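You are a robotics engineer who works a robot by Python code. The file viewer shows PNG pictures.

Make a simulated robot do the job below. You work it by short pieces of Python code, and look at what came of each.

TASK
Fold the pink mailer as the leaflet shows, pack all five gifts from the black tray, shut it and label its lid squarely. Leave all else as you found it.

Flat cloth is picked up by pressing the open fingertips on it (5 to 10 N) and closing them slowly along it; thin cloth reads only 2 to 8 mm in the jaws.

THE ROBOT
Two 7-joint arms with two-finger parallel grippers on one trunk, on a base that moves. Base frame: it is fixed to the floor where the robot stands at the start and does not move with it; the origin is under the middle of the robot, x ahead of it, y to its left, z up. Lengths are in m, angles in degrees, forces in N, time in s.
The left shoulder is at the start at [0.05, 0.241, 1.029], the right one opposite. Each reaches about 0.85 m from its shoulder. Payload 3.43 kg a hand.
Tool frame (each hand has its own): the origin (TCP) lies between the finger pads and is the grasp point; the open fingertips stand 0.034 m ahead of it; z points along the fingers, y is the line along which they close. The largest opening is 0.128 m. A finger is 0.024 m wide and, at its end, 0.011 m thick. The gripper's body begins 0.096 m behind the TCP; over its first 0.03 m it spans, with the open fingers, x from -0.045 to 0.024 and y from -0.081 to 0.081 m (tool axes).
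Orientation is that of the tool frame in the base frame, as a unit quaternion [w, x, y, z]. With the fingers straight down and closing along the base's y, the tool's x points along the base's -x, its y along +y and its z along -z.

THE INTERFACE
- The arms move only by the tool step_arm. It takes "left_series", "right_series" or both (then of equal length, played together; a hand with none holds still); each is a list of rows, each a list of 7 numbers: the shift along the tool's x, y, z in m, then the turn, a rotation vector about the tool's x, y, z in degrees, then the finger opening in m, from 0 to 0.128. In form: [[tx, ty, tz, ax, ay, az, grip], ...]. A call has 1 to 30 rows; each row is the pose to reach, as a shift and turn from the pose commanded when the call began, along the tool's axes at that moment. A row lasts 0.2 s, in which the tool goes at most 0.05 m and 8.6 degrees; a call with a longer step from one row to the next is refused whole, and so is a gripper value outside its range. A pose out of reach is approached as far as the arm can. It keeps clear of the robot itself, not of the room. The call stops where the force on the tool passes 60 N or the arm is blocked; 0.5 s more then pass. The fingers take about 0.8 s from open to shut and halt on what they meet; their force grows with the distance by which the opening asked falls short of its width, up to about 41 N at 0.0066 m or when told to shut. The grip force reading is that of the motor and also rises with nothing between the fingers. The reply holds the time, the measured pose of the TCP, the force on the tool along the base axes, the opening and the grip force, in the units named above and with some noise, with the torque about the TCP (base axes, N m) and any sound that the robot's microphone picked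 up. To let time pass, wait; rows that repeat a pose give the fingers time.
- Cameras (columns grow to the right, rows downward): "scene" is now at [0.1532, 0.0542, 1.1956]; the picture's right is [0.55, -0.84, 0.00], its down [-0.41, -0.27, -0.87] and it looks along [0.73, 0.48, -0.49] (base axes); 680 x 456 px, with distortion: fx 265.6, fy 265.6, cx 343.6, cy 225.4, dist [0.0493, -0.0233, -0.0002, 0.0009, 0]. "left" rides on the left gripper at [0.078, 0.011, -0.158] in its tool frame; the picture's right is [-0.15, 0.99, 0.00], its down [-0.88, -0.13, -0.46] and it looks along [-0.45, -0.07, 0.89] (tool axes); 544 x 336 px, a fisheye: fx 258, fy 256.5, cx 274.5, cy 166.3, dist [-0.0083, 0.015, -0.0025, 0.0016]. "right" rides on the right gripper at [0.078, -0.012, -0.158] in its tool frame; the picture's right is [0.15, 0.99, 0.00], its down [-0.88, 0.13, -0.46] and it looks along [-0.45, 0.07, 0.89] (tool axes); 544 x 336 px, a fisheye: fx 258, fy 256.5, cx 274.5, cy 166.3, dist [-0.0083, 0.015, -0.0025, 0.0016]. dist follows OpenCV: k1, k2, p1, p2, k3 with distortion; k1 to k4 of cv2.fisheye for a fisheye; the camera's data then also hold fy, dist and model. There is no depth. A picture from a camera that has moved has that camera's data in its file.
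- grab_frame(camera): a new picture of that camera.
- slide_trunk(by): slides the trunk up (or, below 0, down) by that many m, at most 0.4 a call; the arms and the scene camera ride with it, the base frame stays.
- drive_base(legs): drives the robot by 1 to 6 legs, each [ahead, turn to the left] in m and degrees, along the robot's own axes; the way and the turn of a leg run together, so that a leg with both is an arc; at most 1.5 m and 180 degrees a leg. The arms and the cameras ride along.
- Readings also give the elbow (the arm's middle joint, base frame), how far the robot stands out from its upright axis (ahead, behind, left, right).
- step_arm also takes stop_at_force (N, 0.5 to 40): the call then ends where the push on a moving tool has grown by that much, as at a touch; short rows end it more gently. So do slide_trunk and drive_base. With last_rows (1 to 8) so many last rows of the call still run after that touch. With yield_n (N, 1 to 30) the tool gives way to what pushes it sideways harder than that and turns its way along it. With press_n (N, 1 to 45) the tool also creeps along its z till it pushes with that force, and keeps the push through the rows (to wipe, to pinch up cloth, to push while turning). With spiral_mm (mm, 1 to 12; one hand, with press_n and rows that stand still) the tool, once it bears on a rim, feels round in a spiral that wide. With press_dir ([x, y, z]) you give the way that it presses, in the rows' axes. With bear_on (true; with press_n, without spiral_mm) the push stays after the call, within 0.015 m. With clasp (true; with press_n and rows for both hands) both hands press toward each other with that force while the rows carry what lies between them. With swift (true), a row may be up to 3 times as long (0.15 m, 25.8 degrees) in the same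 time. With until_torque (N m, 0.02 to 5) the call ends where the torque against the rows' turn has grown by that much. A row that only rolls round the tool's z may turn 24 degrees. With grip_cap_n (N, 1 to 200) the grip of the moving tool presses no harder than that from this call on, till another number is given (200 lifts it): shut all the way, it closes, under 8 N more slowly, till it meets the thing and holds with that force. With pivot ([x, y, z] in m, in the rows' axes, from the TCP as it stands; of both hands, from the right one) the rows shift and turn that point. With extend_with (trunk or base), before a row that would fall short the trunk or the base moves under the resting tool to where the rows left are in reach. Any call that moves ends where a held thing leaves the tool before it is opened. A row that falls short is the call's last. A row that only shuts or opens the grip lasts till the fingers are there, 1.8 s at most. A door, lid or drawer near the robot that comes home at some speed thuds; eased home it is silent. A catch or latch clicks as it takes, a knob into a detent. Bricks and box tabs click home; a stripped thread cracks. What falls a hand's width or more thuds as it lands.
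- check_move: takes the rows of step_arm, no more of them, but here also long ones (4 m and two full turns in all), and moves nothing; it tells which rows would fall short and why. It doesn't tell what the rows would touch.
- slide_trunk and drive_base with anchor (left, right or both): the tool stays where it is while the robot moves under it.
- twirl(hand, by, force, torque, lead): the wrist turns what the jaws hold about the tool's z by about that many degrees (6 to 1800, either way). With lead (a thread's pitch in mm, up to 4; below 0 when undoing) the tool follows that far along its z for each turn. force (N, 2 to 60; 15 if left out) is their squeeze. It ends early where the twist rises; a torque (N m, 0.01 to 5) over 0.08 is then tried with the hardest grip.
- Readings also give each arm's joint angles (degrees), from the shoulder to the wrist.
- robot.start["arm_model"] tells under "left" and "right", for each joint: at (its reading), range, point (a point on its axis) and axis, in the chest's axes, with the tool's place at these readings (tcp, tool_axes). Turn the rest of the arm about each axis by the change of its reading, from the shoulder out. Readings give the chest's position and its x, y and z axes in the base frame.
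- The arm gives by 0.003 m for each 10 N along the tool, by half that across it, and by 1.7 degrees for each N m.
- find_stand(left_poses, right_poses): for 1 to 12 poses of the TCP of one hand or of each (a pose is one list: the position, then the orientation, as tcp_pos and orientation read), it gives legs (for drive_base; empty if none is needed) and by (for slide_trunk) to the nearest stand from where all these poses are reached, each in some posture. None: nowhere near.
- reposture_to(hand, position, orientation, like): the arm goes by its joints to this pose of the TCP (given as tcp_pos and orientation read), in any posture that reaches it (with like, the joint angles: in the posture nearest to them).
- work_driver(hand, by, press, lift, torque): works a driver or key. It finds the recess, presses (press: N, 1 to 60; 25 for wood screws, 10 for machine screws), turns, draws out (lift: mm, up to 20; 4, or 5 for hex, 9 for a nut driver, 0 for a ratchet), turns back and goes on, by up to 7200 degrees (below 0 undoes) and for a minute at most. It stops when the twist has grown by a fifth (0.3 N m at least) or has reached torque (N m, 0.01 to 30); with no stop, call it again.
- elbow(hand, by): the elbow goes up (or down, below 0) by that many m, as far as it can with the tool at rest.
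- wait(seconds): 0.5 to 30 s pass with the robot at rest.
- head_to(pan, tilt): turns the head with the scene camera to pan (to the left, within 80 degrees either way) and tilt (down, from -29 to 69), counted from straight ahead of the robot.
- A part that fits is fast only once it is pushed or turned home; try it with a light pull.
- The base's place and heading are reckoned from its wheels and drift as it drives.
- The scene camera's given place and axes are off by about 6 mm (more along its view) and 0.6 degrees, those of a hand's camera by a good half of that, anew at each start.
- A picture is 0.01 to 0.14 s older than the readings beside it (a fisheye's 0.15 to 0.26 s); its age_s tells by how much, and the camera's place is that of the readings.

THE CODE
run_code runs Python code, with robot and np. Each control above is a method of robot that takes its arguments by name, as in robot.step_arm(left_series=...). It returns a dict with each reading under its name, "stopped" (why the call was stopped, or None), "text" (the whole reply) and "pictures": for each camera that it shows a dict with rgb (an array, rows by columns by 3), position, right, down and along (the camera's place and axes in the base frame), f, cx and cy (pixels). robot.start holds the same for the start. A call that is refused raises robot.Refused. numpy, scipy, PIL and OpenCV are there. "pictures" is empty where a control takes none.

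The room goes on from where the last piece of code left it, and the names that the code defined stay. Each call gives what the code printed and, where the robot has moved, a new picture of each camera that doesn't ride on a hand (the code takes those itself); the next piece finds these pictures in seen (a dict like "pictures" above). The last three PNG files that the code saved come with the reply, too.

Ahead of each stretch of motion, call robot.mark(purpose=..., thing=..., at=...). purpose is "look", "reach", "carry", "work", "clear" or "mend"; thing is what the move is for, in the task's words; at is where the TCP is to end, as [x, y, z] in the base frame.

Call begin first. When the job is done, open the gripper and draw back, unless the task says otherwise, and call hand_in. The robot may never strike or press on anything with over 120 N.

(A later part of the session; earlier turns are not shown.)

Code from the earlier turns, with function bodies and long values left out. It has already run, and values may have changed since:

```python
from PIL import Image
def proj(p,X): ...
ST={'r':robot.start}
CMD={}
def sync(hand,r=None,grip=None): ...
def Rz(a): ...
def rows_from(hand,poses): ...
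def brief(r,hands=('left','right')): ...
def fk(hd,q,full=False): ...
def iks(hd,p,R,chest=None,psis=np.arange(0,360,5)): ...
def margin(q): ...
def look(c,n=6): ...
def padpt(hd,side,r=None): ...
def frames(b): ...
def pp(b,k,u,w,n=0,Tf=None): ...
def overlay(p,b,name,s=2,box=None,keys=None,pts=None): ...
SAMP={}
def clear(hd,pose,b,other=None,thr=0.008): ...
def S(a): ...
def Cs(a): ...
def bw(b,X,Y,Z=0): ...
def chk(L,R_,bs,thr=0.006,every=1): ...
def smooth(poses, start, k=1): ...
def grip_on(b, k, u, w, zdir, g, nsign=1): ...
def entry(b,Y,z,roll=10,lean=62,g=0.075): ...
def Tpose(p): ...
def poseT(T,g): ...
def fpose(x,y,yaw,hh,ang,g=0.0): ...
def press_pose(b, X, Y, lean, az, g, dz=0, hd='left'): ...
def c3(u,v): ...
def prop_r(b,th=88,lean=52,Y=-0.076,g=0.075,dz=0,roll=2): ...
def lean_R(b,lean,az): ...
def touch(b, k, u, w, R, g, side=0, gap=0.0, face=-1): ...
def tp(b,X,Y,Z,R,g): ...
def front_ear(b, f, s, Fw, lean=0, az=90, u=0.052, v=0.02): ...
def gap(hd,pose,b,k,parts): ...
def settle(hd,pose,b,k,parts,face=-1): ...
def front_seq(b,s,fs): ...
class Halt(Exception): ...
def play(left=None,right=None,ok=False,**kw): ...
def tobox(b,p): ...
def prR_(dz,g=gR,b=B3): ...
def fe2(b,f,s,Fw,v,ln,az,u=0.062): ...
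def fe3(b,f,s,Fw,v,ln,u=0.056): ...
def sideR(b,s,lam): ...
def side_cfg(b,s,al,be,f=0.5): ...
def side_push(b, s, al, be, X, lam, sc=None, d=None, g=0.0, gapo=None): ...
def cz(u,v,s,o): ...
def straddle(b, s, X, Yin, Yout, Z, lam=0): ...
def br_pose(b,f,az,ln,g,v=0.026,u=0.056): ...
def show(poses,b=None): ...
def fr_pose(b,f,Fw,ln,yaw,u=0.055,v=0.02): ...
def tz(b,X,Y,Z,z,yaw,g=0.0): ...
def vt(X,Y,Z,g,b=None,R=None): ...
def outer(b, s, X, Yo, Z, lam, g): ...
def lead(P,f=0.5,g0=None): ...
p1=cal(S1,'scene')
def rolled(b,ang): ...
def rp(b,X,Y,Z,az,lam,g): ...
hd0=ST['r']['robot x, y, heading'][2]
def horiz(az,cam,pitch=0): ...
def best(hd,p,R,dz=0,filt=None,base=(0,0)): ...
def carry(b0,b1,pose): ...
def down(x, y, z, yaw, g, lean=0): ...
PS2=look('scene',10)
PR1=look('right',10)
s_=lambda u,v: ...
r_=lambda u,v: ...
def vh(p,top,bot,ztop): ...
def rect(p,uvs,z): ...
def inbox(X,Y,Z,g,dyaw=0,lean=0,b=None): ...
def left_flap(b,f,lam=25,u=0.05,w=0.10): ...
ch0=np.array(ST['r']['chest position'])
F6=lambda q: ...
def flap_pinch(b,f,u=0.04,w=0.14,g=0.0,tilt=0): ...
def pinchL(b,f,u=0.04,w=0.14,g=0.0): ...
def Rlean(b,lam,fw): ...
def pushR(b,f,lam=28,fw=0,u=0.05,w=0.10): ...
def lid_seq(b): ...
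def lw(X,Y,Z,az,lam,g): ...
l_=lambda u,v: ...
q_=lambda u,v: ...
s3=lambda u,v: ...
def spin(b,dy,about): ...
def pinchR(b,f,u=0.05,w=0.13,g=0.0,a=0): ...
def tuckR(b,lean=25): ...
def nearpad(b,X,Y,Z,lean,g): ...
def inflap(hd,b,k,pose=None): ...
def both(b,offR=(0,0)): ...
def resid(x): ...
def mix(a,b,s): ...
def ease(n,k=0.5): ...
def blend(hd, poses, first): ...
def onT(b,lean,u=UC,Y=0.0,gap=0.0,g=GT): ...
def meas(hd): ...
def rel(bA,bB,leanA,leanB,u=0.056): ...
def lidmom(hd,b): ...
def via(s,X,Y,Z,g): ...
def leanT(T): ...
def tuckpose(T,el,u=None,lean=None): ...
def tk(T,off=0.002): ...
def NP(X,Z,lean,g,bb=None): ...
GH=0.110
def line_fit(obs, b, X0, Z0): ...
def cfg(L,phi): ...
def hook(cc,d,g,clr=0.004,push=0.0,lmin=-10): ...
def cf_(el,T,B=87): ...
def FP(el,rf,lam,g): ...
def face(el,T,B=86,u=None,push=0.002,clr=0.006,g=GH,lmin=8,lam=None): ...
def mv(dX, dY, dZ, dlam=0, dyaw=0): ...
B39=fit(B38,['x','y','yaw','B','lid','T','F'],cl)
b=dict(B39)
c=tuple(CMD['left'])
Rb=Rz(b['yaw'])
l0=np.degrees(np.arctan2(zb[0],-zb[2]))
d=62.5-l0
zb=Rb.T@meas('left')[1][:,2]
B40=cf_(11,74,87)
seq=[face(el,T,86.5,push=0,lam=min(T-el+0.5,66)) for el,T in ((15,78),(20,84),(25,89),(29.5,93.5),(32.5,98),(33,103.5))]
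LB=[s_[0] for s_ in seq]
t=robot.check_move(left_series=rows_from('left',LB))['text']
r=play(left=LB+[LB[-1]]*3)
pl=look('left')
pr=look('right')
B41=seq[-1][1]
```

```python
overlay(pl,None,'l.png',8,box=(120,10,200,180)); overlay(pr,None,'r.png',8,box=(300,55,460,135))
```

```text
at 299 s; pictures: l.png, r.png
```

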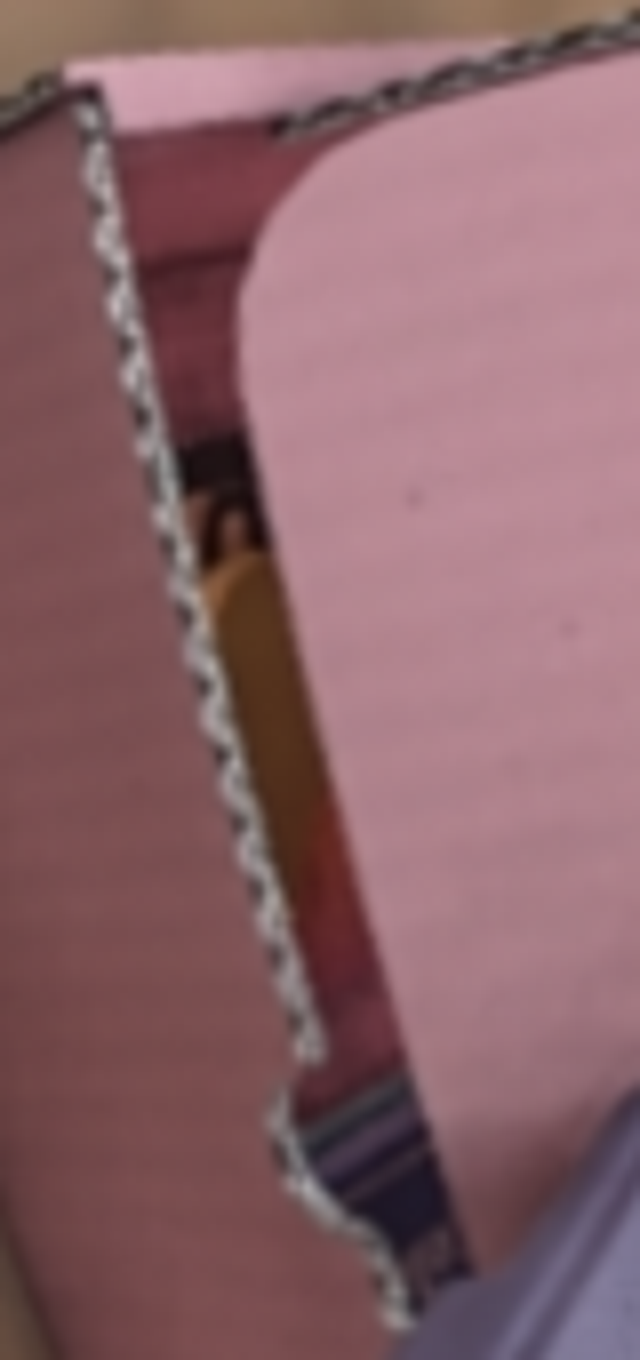

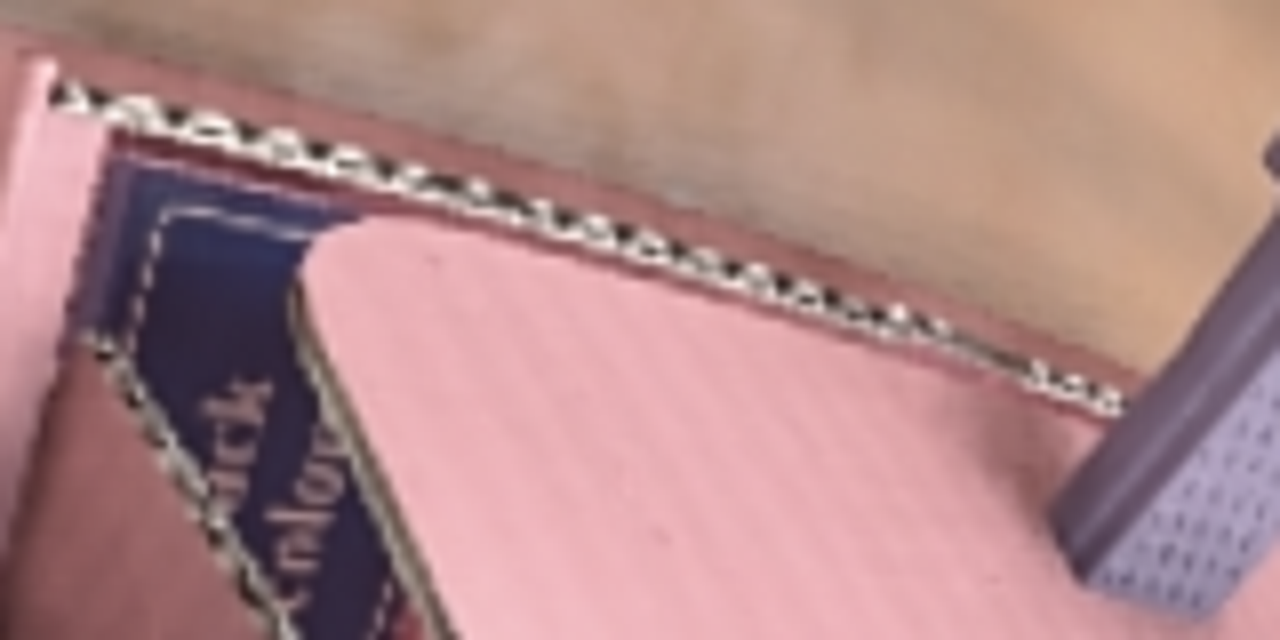

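```python
oL=(120,10); oR=(300,55)
print('edge',line_fit([(pl,cz(255,450,8,oL)),(pl,cz(330,780,8,oL)),(pl,cz(430,1150,8,oL)),(pr,cz(470,222,8,oR)),(pr,cz(700,292,8,oR)),(pr,cz(900,358,8,oR)),(pr,cz(1080,422,8,oR))],b,-0.072,0.095))
print('wall',line_fit([(pl,cz(118,290,8,oL)),(pl,cz(205,680,8,oL)),(pl,cz(300,1020,8,oL)),(pr,cz(215,131,8,oR)),(pr,cz(545,216,8,oR)),(pr,cz(800,294,8,oR)),(pr,cz(1090,396,8,oR))],b,-0.078,0.083))
print(tobox(b,pr['position']),tobox(b,pl['position']))
```

```text
edge (array([-75.4,  96.3]), array([ 0.8,  0. , -0.9, -1. , -0.2,  0.4,  0.9]))
wall (array([-77.5,  83. ]), array([ 0.4, -0.1, -0.4, -0.4, -0.2,  0.1,  0.6]))
[-0.0896 -0.1857  0.2623] [-0.2139  0.0748  0.2631]
at 299 s; pictures: none, as the robot has not moved
```

```python
sync('left',ST['r'],grip=GH)
m=tobox(b,padpt('left',-1))[[0,2]]; H0=np.array([0.0844,0.0828])
v=m-H0; rad=np.linalg.norm(v); a0=np.degrees(np.arctan2(v[1],-v[0])); print(rad,a0)
def arc(da,dr): return H0+(rad+dr)*np.array([-Cs(a0-da),S(a0-da)])
pts=[arc(0.3,-0.0040),arc(3,-0.0042),arc(6,-0.0042),arc(9,-0.0035),arc(12,-0.0015)]
print(np.round(np.array(pts)*1000,1))
LB=[NP(p_[0],p_[1],l_,GH) for p_,l_ in zip(pts,(67,68,68,68,68))]
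print([clear('left',q,cf_(21,100,86.5),meas('right'),0.008) for q in LB[-1:]])
t=robot.check_move(left_series=rows_from('left',LB))['text']; print(t); assert 'every row' in t
robot.mark(purpose='work',thing='tuck flap of the pink mailer',at=[float(v) for v in LB[-1][0]])
r=play(left=LB+[LB[-1]]*3); brief(r,('right',)); print(lidmom('left',b))
ps=look('scene'); pl=look('left'); pr=look('right')
print('near',np.round(tobox(b,padpt('left',-1)),4))
B42=cf_(21,101,86.5)
overlay(pl,B42,'l.png',2,keys=('T','lid','F')); overlay(pr,B42,'r.png',4,box=(230,0,544,220),keys=('lid',))
```

```text
0.1509900157308097 17.63979984524843
[[-55.9 126.6]
 [-57.6 119.9]
 [-59.4 112.4]
 [-61.4 105. ]
 [-64.4  97.5]]
[{'f-1/F': 5.9, 'f-1/T': -3.7}]
every row is in reach
  left pos [0.7459 0.4102 1.0135] F [-3.7, 0.0, 1.4] T [0.02, 0.18, -0.04] w 0.1101 ff 0.1 err [1.1 0.7 0.8] 0.4
  > left_mean force: [-3.64, 0.56, 1.55]
  > right_mean force: [4.24, -5.02, 26.68]
  > right_still pressing with: 26
  > left joints allow a turn about the tool's z of: [20.0, -200.0]
  > stops so far: 1, the hardest at 63 N
  right pos [0.8295 0.2946 0.9654] F [5.0, -4.8, 26.4] T [0.09, 0.17, -0.18] w 0.0 ff 18.6 err [ 3.8 -2.3 -0.3] 1.2
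  > left_mean force: [-3.64, 0.56, 1.55]
  > right_mean force: [4.24, -5.02, 26.68]
  > right_still pressing with: 26
  > left joints allow a turn about the tool's z of: [20.0, -200.0]
  > stops so far: 1, the hardest at 63 N
(0.133, array([-3.49,  1.19,  1.55]))
near [-0.0633 -0.0043  0.0982]
at 300 s; pictures: scene, l.png, r.png
```

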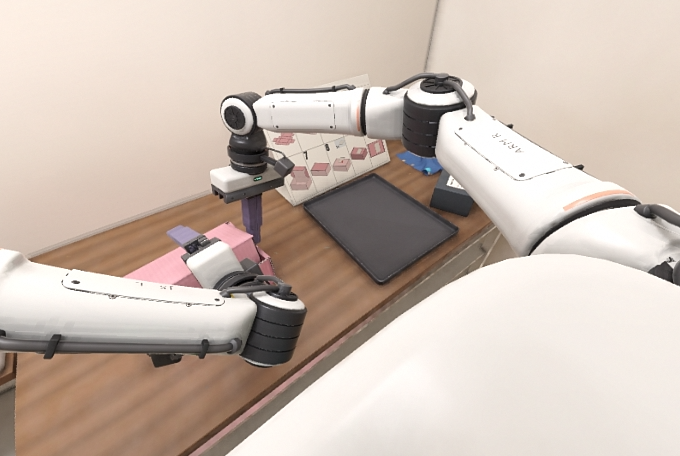

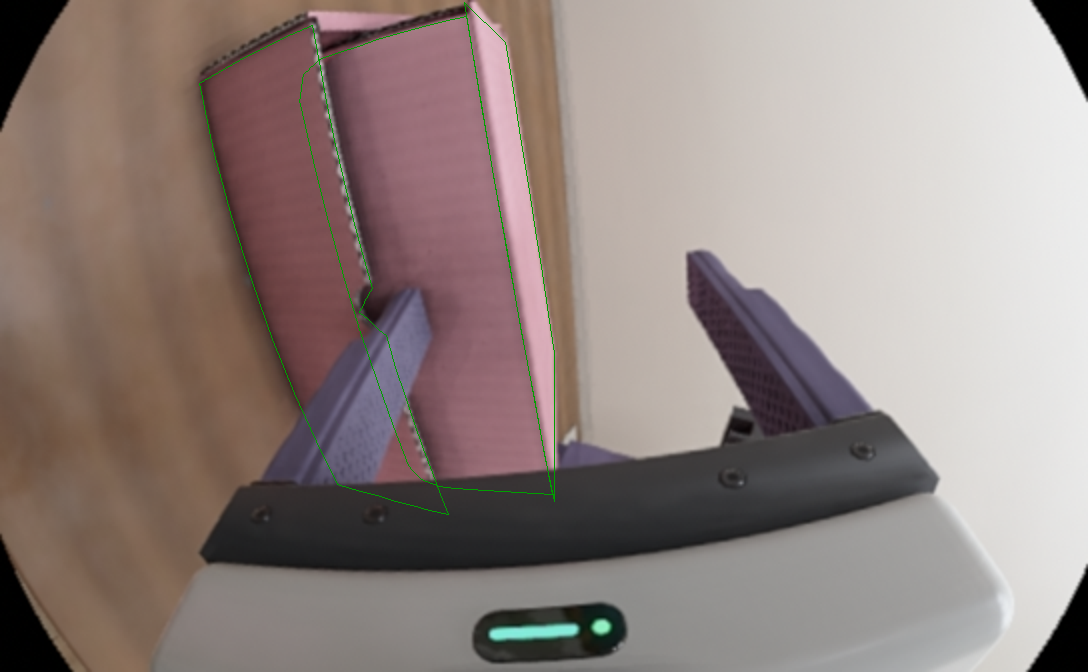

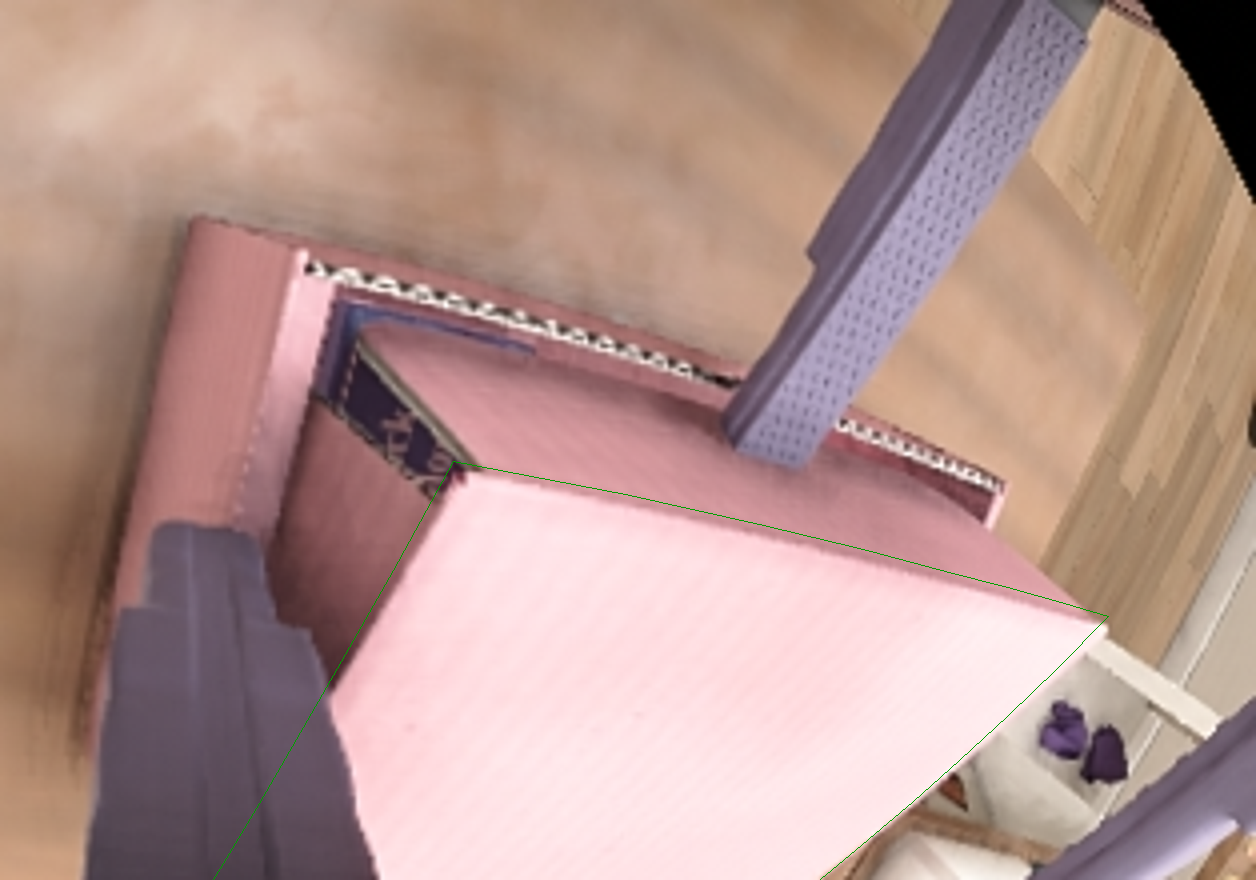

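```python
sync('left',ST['r'],grip=GH)
def FF(X,Z,lam,g): return NP(X-g*Cs(lam),Z-g*S(lam),lam,g)
LB=[NP(-0.078,0.104,62,0.100),NP(-0.092,0.101,54,0.084),FF(-0.044,0.149,46,0.072),FF(-0.042,0.141,40,0.068),FF(-0.042,0.141,40,0.068)]
print([clear('left',q,cf_(21.5,97,86.5),meas('right'),0.006) for q in LB])
t=robot.check_move(left_series=rows_from('left',LB))['text']; print(t); assert 'every row' in t
robot.mark(purpose='reach',thing='lid of the pink mailer',at=[float(v) for v in LB[-1][0]])
r=play(left=LB); sync('left',r,grip=0.068)
print('far',np.round(tobox(b,padpt('left',1)),4))
LC=[FF(-0.0455,0.122,40,0.068),FF(-0.0485,0.102,40,0.068),FF(-0.0497,0.090,40,0.068),FF(-0.050,0.0815,40,0.068)]
robot.mark(purpose='work',thing='lid of the pink mailer',at=[float(v) for v in LC[-1][0]])
r=play(left=LC+[LC[-1]]*2,ok=True,stop_at_force=12); brief(r,('right',))
print('far',np.round(tobox(b,padpt('left',1)),4))
ps=look('scene'); pl=look('left'); pr=look('right')
B43=cf_(0,90,87)
overlay(pl,None,'l.png',2); overlay(pr,B43,'r.png',4,box=(230,0,544,220),keys=('lid',))
```

```text
[{}, {}, {}, {}, {}]
every row is in reach
  left pos [0.7347 0.4067 0.9946] F [0.7, 0.2, -0.2] T [-0.01, -0.02, 0.0] w 0.0677 ff 0.1 err [ 4.2 -0.2 -2.1] 0.6
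  > right_still pressing with: 26
  > left joints allow a turn about the tool's z of: [200.0, -180.0]
  > stops so far: 1, the hardest at 63 N
far [-0.0379 -0.0058  0.1393]
  left pos [0.7185 0.4054 0.9377] F [1.0, 2.2, 1.0] T [0.03, -0.06, 0.04] w 0.0678 ff 0.7 err [-4.1 -0.1  0.5] 0.2
  > left_mean force: [0.64, 0.85, 1.64]
  > right_mean force: [3.4, -5.61, 26.96]
  > right_still pressing with: 26
  > left joints allow a turn about the tool's z of: [140.0, -210.0]
  > stops so far: 1, the hardest at 63 N
  right pos [0.8294 0.2946 0.9653] F [3.3, -5.8, 27.2] T [0.14, 0.16, -0.07] w 0.0 ff 18.3 err [ 3.7 -2.3 -0.4] 1.1
  > left_mean force: [0.64, 0.85, 1.64]
  > right_mean force: [3.4, -5.61, 26.96]
  > right_still pressing with: 26
  > left joints allow a turn about the tool's z of: [140.0, -210.0]
  > stops so far: 1, the hardest at 63 N
far [-0.0541 -0.0043  0.082 ]
at 307 s; pictures: scene, l.png, r.png
```

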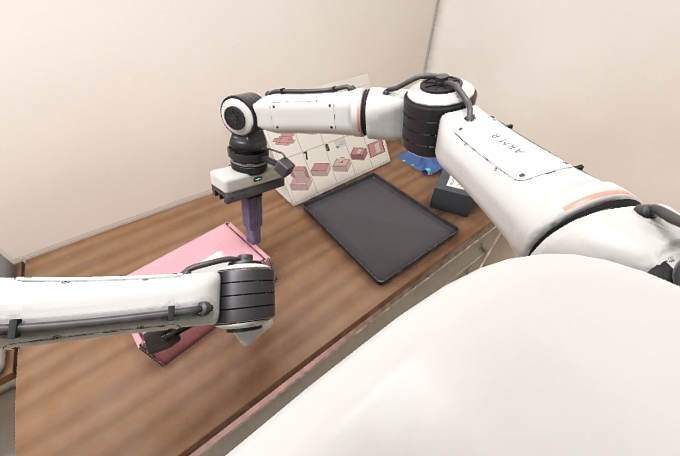

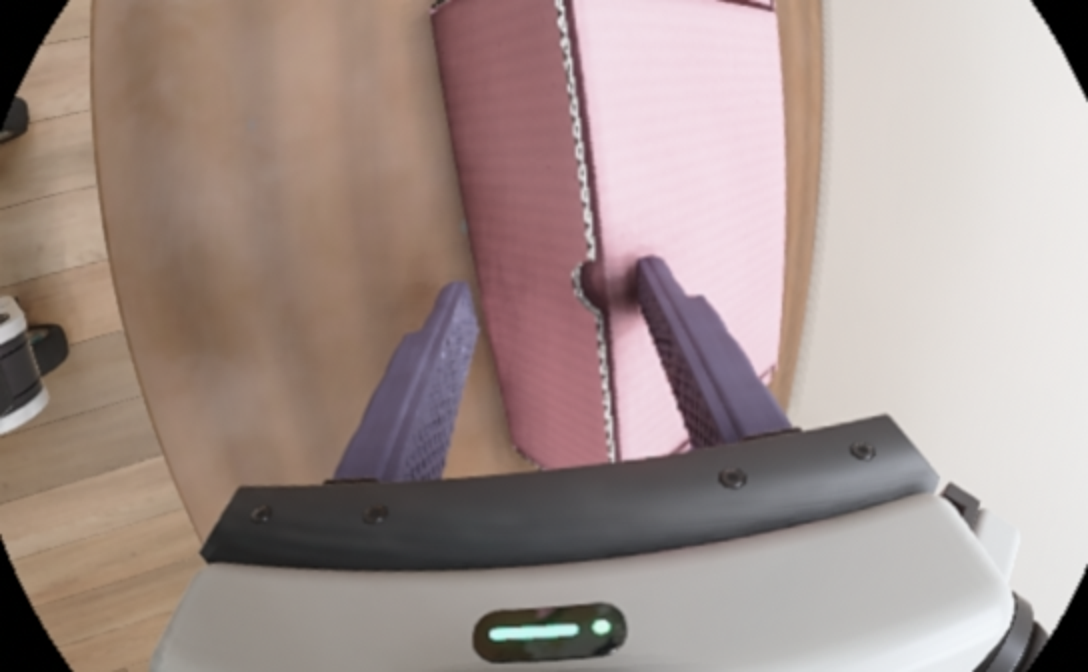

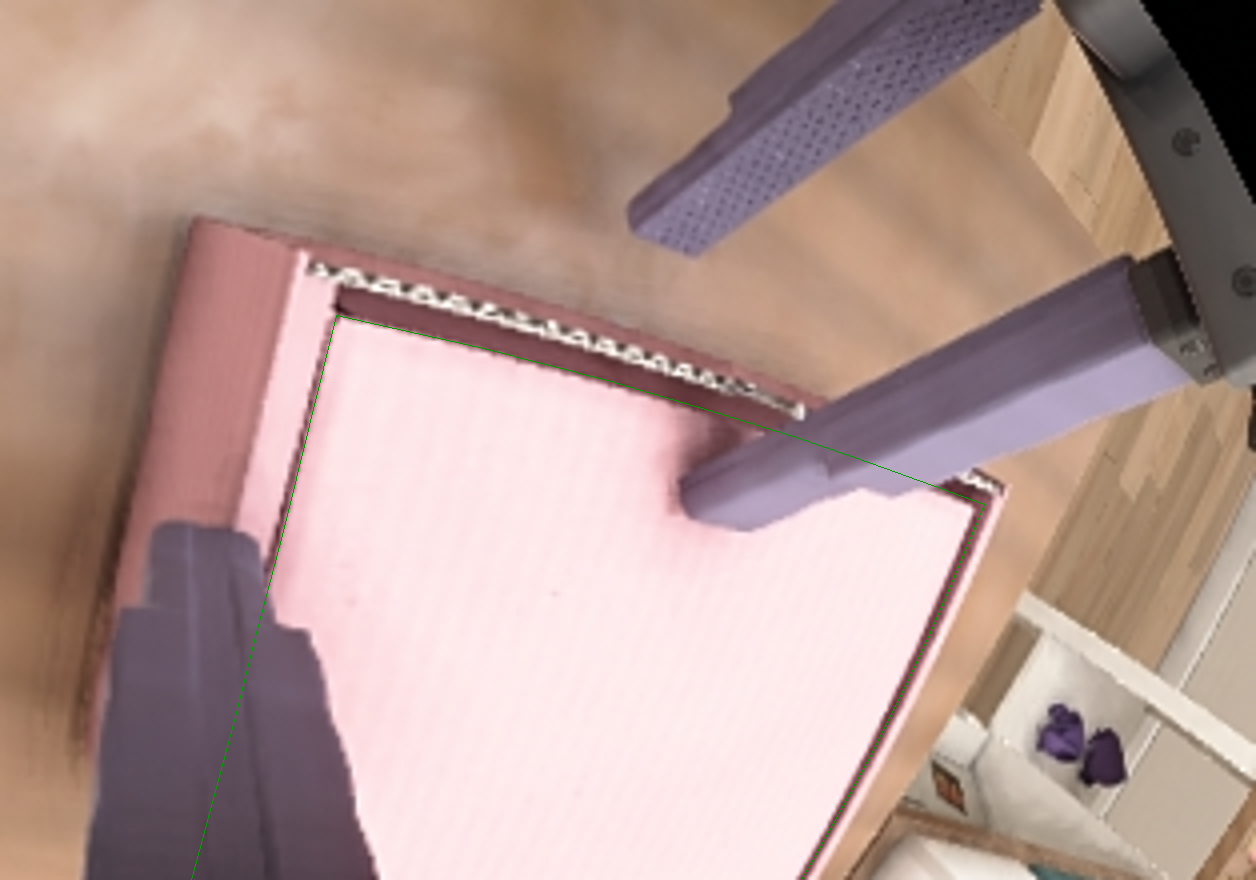

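```python
pics={k:v for k,v in globals().items() if isinstance(v,dict) and 'rgb' in v and 'position' in v}
G0=np.array([0.675,-0.291,0.92]); Lf=np.array([1.02,-0.12,0.93])
for k,p in pics.items():
    out=[]
    for q in (G0,Lf):
        d=q-p['position']; uv=proj(p,q)[0]; H,W=p['rgb'].shape[:2]
        out.append((round(float(np.linalg.norm(d)),2),np.round(uv).astype(int).tolist()) if (d@p['along']>0 and 0<uv[0]<W and 0<uv[1]<H) else None)
    if any(out): print(k,p['rgb'].shape[1],out)
overlay(PS2,None,'s.png',8,box=(400,140,540,240))
overlay(PS2,None,'s2.png',8,box=(250,65,400,210))
```

```text
S0 680 [None, (0.92, [592, 195])]
S1 680 [(0.64, [413, 263]), (0.9, [320, 218])]
S2 680 [None, (0.92, [567, 137])]
pl 544 [None, (0.73, [364, 327])]
S3 680 [None, (0.92, [566, 138])]
L3 544 [(1.03, [283, 275]), (0.89, [381, 255])]
p1 680 [(0.66, [407, 262]), (0.92, [318, 219])]
S4 680 [None, (0.92, [567, 137])]
L4 544 [(0.95, [285, 296]), (0.82, [395, 277])]
S5 680 [None, (0.93, [557, 140])]
S6 680 [None, (0.93, [557, 141])]
S7 680 [None, (0.93, [557, 141])]
S8 680 [None, (0.93, [557, 141])]
S9 680 [None, (0.93, [557, 140])]
Sx 680 [None, (0.93, [557, 141])]
Lx 544 [(0.96, [371, 331]), (0.85, [480, 288])]
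ps 680 [(0.86, [469, 184]), (0.93, [348, 152])]
PS0 680 [None, (0.94, [555, 143])]
PS1 680 [(0.86, [469, 183]), (0.92, [349, 151])]
pR2 544 [(0.65, [103, 119]), (0.75, [174, 244])]
PS2 680 [(0.86, [470, 183]), (0.92, [349, 151])]
PR1 544 [(0.37, [7, 63]), (0.42, [157, 301])]
at 307 s; pictures: s.png, s2.png
```

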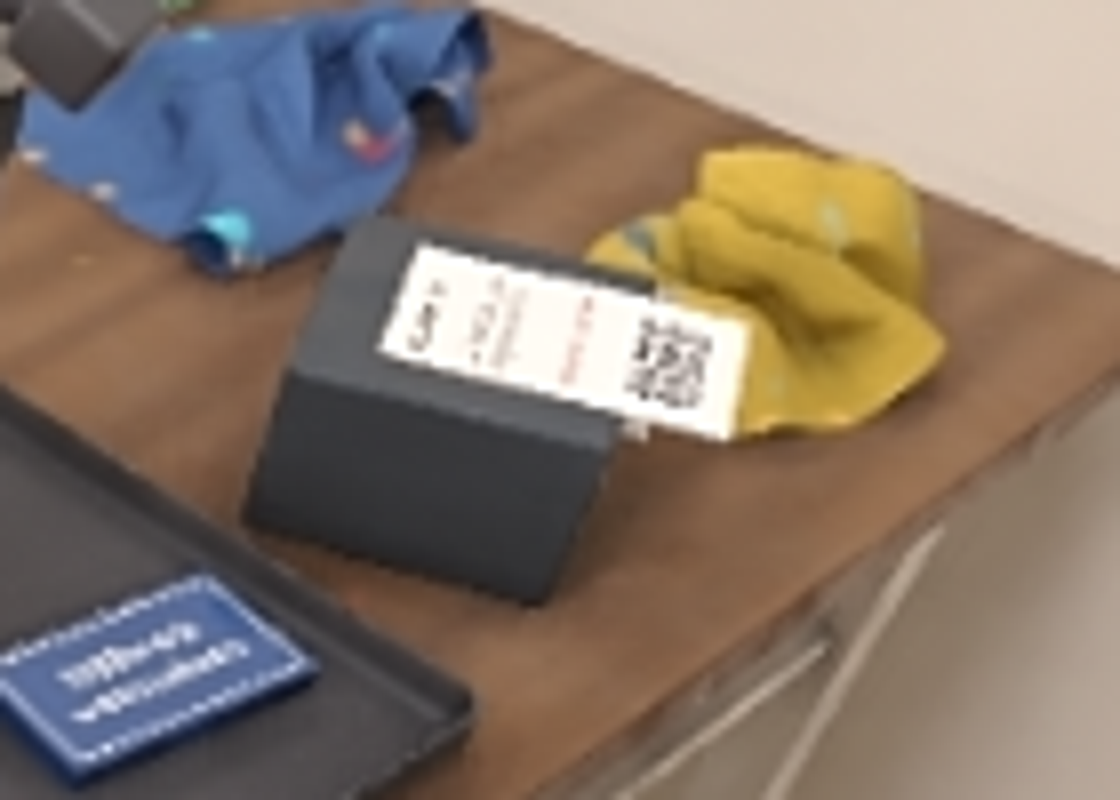

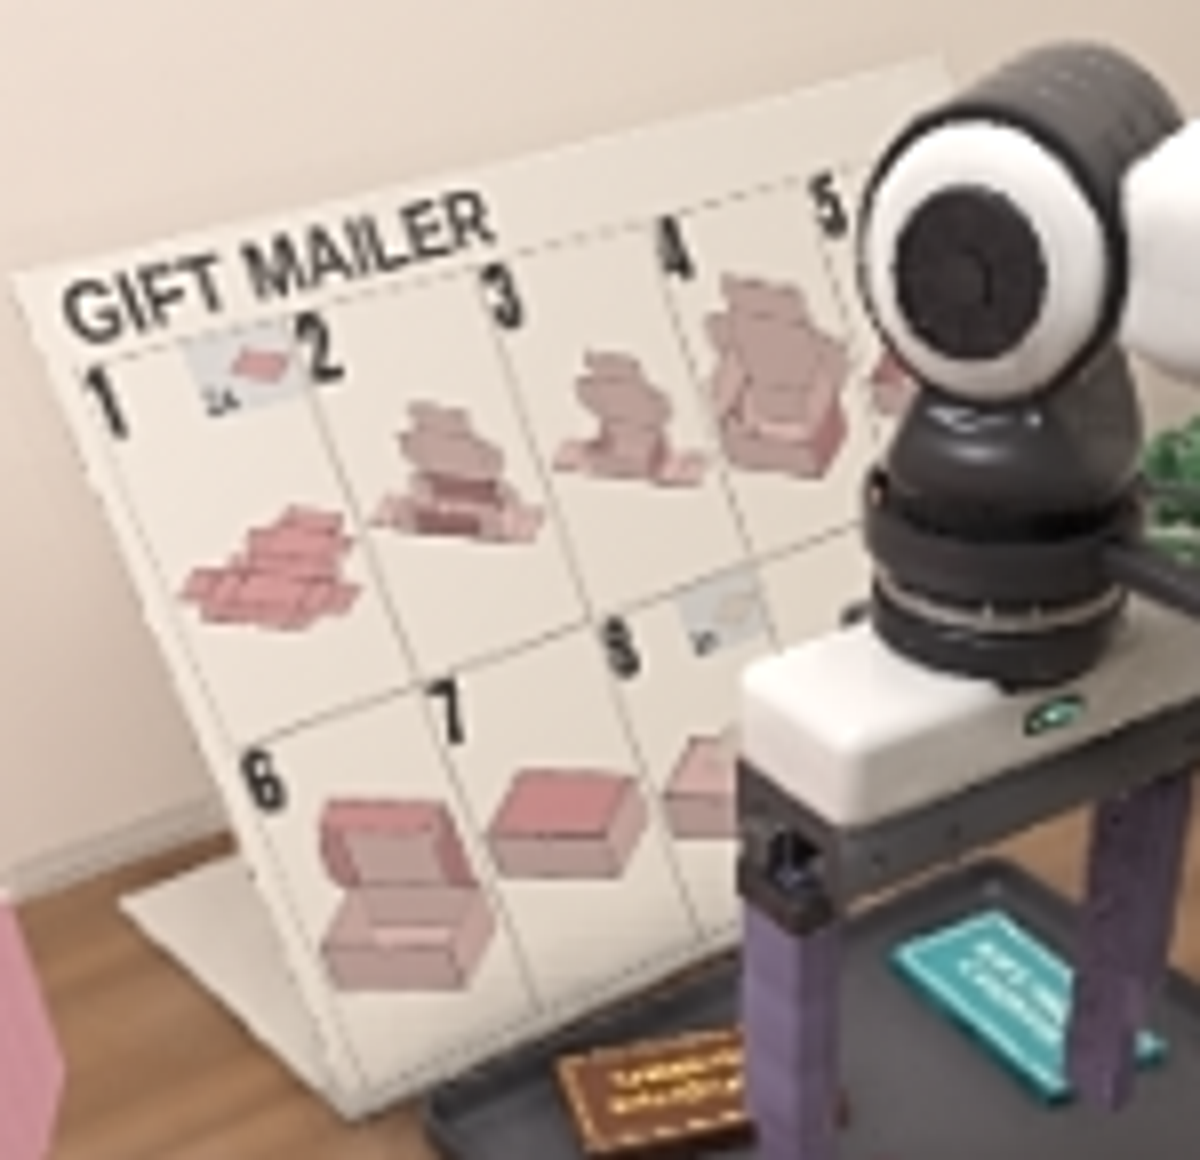

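```python
r=ST['r']; print(r['right_joint angles'],r['left_joint angles'],r['chest position'],r['robot x, y, heading'])
print(robot.start['arm_model']['right']['range'])
Gp=np.array([0.630,-0.312,0.920])
for az in (-10,0,5,10,15,25):
    for cam in (1,-1):
        s_=iks('right',Gp,horiz(az,cam,0),(ch0,hd0),np.arange(0,360,15))
        s_=sorted(s_,key=margin,reverse=True)
        neg=[q for q in s_ if q[5]<0]; 
        print(az,cam,len(s_),(int(margin(neg[0])),np.round(neg[0])) if neg else None,(int(margin(s_[0])),np.round(s_[0])) if s_ else None)
print(ch0,hd0)
```

```text
[92.3, 28.1, -98.6, 66.9, 105.9, -78.1, 24.2] [98.2, -4.0, -115.2, 102.1, 56.5, -83.1, 34.3] [0.2561, 0.4395, 1.2164] [0.2562, 0.4379, 0.5]
[[-66.0, 170.0], [-23.0, 147.0], [-147.0, 147.0], [2.0, 144.0], [-164.0, 164.0], [-115.0, 115.0], [-172.0, 172.0]]
-10 1 37 (52, array([ -4.,  34.,  66.,  54., 110., -60.,  -6.])) (52, array([ -4.,  34.,  66.,  54., 110., -60.,  -6.]))
-10 -1 37 (46, array([ -8.,  83., -61.,  54., -94., -69., 118.])) (52, array([ -4.,  34.,  66.,  54., -70.,  60.,  -6.]))
0 1 39 (32, array([ -13.,   72.,  -33.,   34., -131.,  -70.,  -43.])) (32, array([ -13.,   72.,  -33.,   34., -131.,  -70.,  -43.]))
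0 -1 39 (32, array([ -13.,   72.,  -33.,   34., -131.,  -70.,  137.])) (32, array([-15.,  55.,  27.,  34., -15.,  65., -25.]))
5 1 0 None None
5 -1 0 None None
10 1 0 None None
10 -1 0 None None
15 1 0 None None
15 -1 0 None None
25 1 0 None None
25 -1 0 None None
[0.2595 0.4397 1.2132] 0.5
at 307 s; pictures: none, as the robot has not moved
```

```python
sync('right',ST['r'],grip=0.0); c=tuple(CMD['right'])
def hz(x,y,z,az,pitch,g,cam=-1): return (np.array([x,y,z]),horiz(az,cam,pitch),g)
AZ=-3
up=(c[0]+np.array([0,-0.012,0.04]),c[1],0.0)
LK=hz(0.66,-0.22,1.06,AZ-5,58,0.03)
PG=hz(0.575,-0.335,0.921,AZ,0,0.04)
GR=hz(0.622,-0.313,0.920,AZ,0,0.04)
PL=hz(*bw(b,-0.05,0,0.11),b['yaw']+AZ-25.3,8,0.0)
wps=[up,LK,hz(0.58,-0.29,0.98,AZ,25,0.04),PG,GR,hz(0.61,-0.30,0.98,AZ,0,0),hz(0.68,-0.1,1.0,AZ-2,5,0),hz(0.76,0.15,1.0,AZ-8,8,0),hz(0.77,0.40,1.0,b['yaw']+AZ-25.3,8,0),PL]
print(robot.check_move(right_series=rows_from('right',wps))['text'])
for q in wps: print(np.round(q[0],3),best('right',q[0],q[1],0,lambda q:q[5]<0))
```

```text
right hand would fall short: row 4, 5, 6, 9, 10 (row 4: joint 1, 7 at its end (1 is at the shoulder); short by 0.032 m and 12.0 degrees; another posture of the arm reaches the last pose; with extend_with the robot looks for a place from which the rows are in reach)
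[0.829 0.283 1.005] (36, array([ 104.,   28., -111.,   68.,  118.,  -76.,   21.]))
[ 0.66 -0.22  1.06] (42, array([112., 105., -97.,  89.,  88., -73., -97.]))
[ 0.58 -0.29  0.98] (35, array([  26.,  112.,  -92.,   78., -120.,  -49.,  135.]))
[ 0.575 -0.335  0.921] (28, array([ -24.,   71.,  -28.,   31., -126.,  -75.,  138.]))
[ 0.622 -0.313  0.92 ] (39, array([ -21.,   75.,  -34.,   42., -119.,  -69.,  131.]))
[ 0.61 -0.3   0.98] (38, array([ 16.,  94., -91.,  62., -95., -76., 122.]))
[ 0.68 -0.1   1.  ] (29, array([ -26.,   20.,   48.,  114.,   85.,  -34., -139.]))
[0.76 0.15 1.  ] (11, array([-14.,   0.,   1., 132., -17., -38., -74.]))
[0.77 0.4  1.  ] (23, array([ 22.,   1., -61., 105., -60., -90., -24.]))
[0.769 0.419 0.962] (21, array([ 26.,   1., -68.,  97., -57., -93., -14.]))
at 307 s; pictures: scene
```

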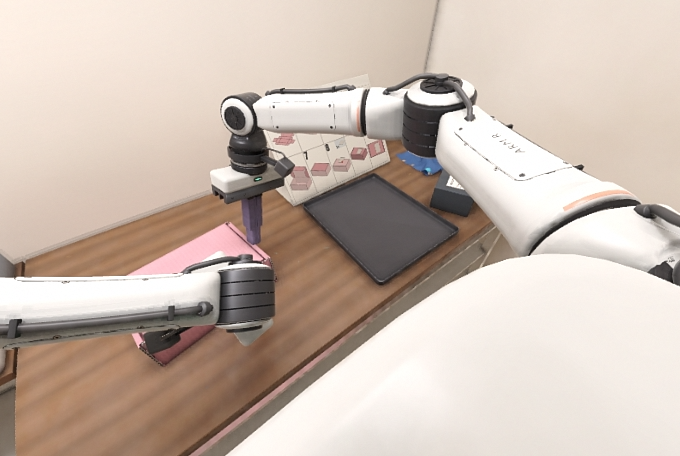

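```python
psx=look('scene',16)
overlay(psx,None,'s.png',20,box=(340,125,400,175))
overlay(p1,None,'s1.png',20,box=(305,190,365,240))
I=Image.fromarray(PR1['rgb']).rotate(180).resize((1360,840),Image.BICUBIC); I.save('r1.png')
```

```text
at 307 s; pictures: s.png, s1.png, r1.png
```

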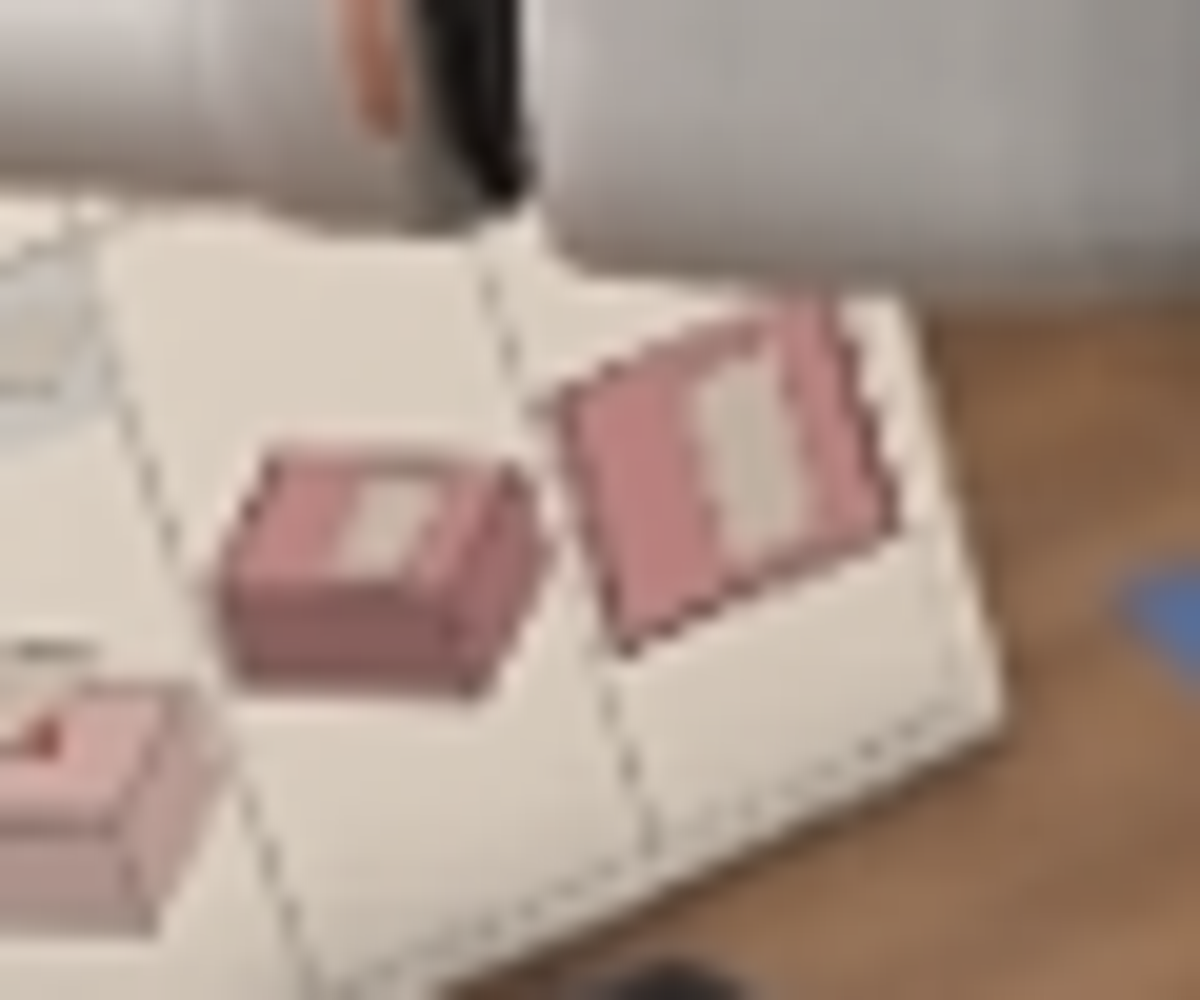

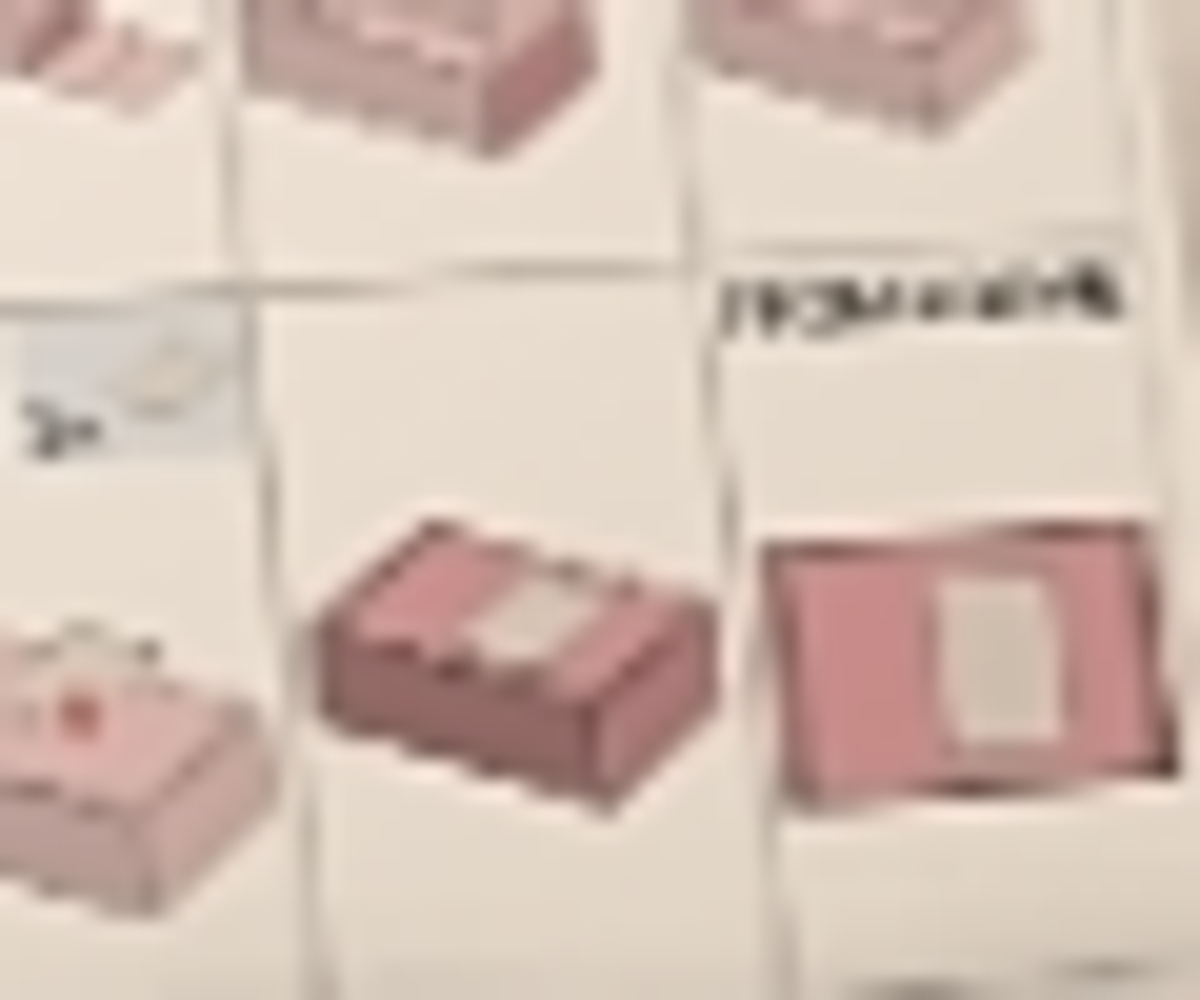

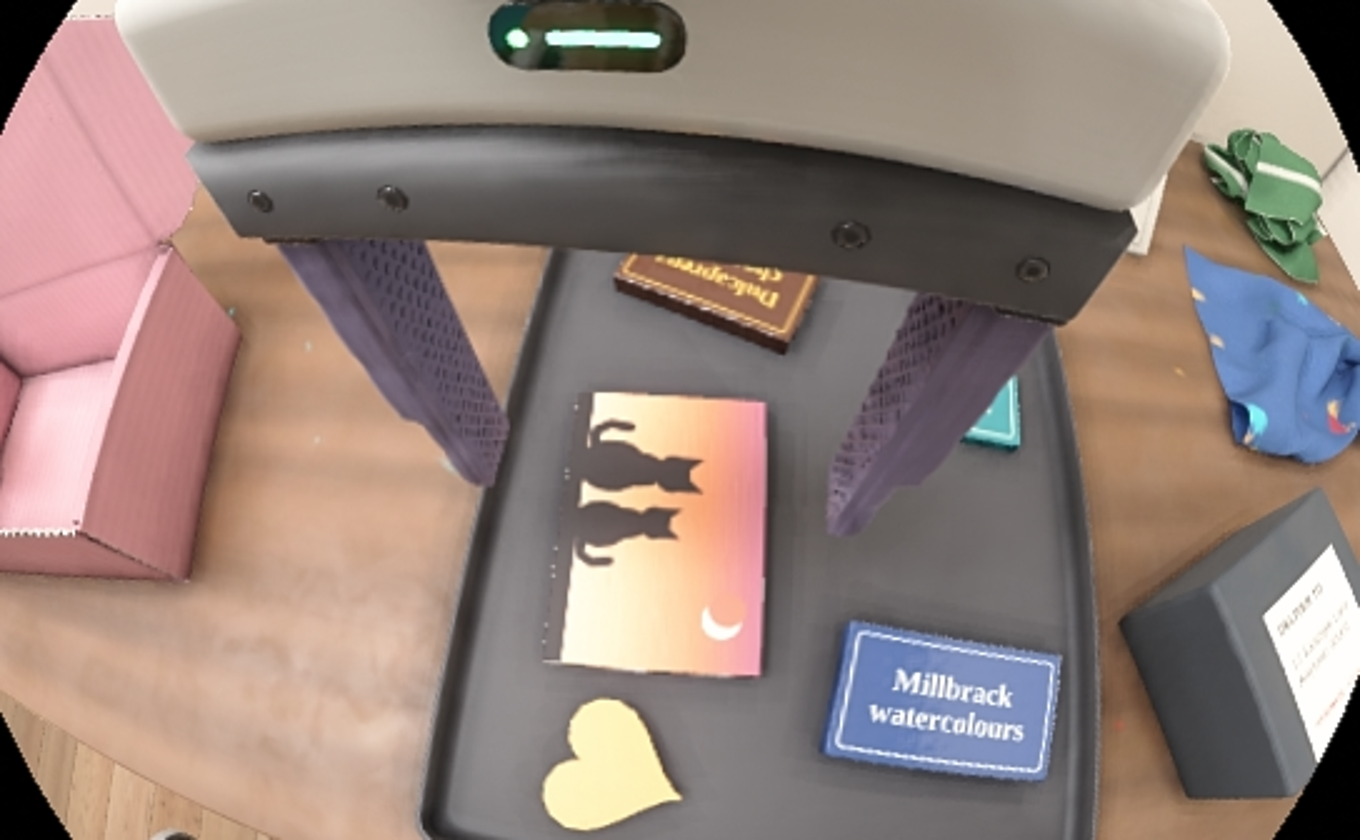

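```python
CH=(np.array(ST['r']['chest position']),ST['r']['robot x, y, heading'][2])
def fkw(hd,q):
    p,R,pts,ax=fk(hd,q,True); Rc=Rz(CH[1]); return Rc@p+CH[0],Rc@R,pts@Rc.T+CH[0]
print(np.round(fkw('right',np.array(ST['r']['right_joint angles']))[0],4),ST['r']['right_tcp_pos'])
def nearest(hd,pose,q0,w=None):
    s_=iks(hd,pose[0],pose[1],CH,np.arange(0,360,3)); return min(s_,key=lambda q:np.sum((q-q0)**2)) if s_ else None
up=(c[0]+np.array([-0.01,-0.03,0.06]),c[1],0.0)
q0=nearest('right',up,np.array(ST['r']['right_joint angles'])); print(np.round(q0))
def jpath(q0,q1,n=12,g=0.03):
    for s_ in np.linspace(0,1,n+1):
        q=q0+(q1-q0)*s_; p,R,pts=fkw('right',q)
        print(np.round(p,2),'z',np.round(R[:,2],1),'el',np.round(pts[3],2),'wr',np.round(pts[5],2),clear('right',(p,R,g),cf_(0,90),None,0.03))
for az in (-3,):
    PG=hz(0.565,-0.325,0.925,az,0,0.04,cam=1)
    s_=[q for q in iks('right',PG[0],PG[1],CH,np.arange(0,360,15)) if q[5]<0]
    for q in s_: print(np.round(q),int(margin(q)))
```

```text
[0.828  0.2943 0.9639] [0.8294, 0.2946, 0.9653]
[ 98.  33. -96.  70. 108. -85.  24.]
[ -36.   62.   14.   39. -159.  -67.  -37.] 5
[ -38.   66.    1.   39. -143.  -69.  -42.] 21
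[ -36.   71.  -15.   39. -127.  -73.  -45.] 29
[ -29.   76.  -36.   39. -112.  -77.  -48.] 36
[ 151.  104.  144.   39. -112.  -77.  -48.] 2
[-12.  79. -66.  39. -98. -82. -49.] 32
[168. 101. 114.  39. -98. -82. -49.] 1
[  13.   79. -105.   39.  -84.  -87.  -49.] 27
[  33.   76. -139.   39.  -70.  -92.  -48.] 8
[  36.   54.  146.   39.    5. -105.  -28.] 0
[  31.   50.  136.   39.   20. -104.  -23.] 11
[  26.   47.  126.   39.   35. -101.  -19.] 13
[ 20.  44. 116.  39.  50. -98. -15.] 16
[ 14.  42. 106.  39.  65. -94. -12.] 21
[  7.  42.  96.  39.  79. -89. -10.] 25
[  1.  41.  86.  39.  93. -84. -10.] 30
[ -6.  42.  76.  39. 107. -79. -11.] 35
[-12.  44.  66.  39. 122. -75. -13.] 36
[ 168.  136. -114.   39.  122.  -75.  -13.] 1
[-18.  46.  56.  39. 137. -71. -16.] 27
[ 162.  134. -124.   39.  137.  -71.  -16.] 8
[-24.  49.  46.  39. 153. -68. -21.] 11
[ 156.  131. -134.   39.  153.  -68.  -21.] 11
at 307 s; pictures: none, as the robot has not moved
```

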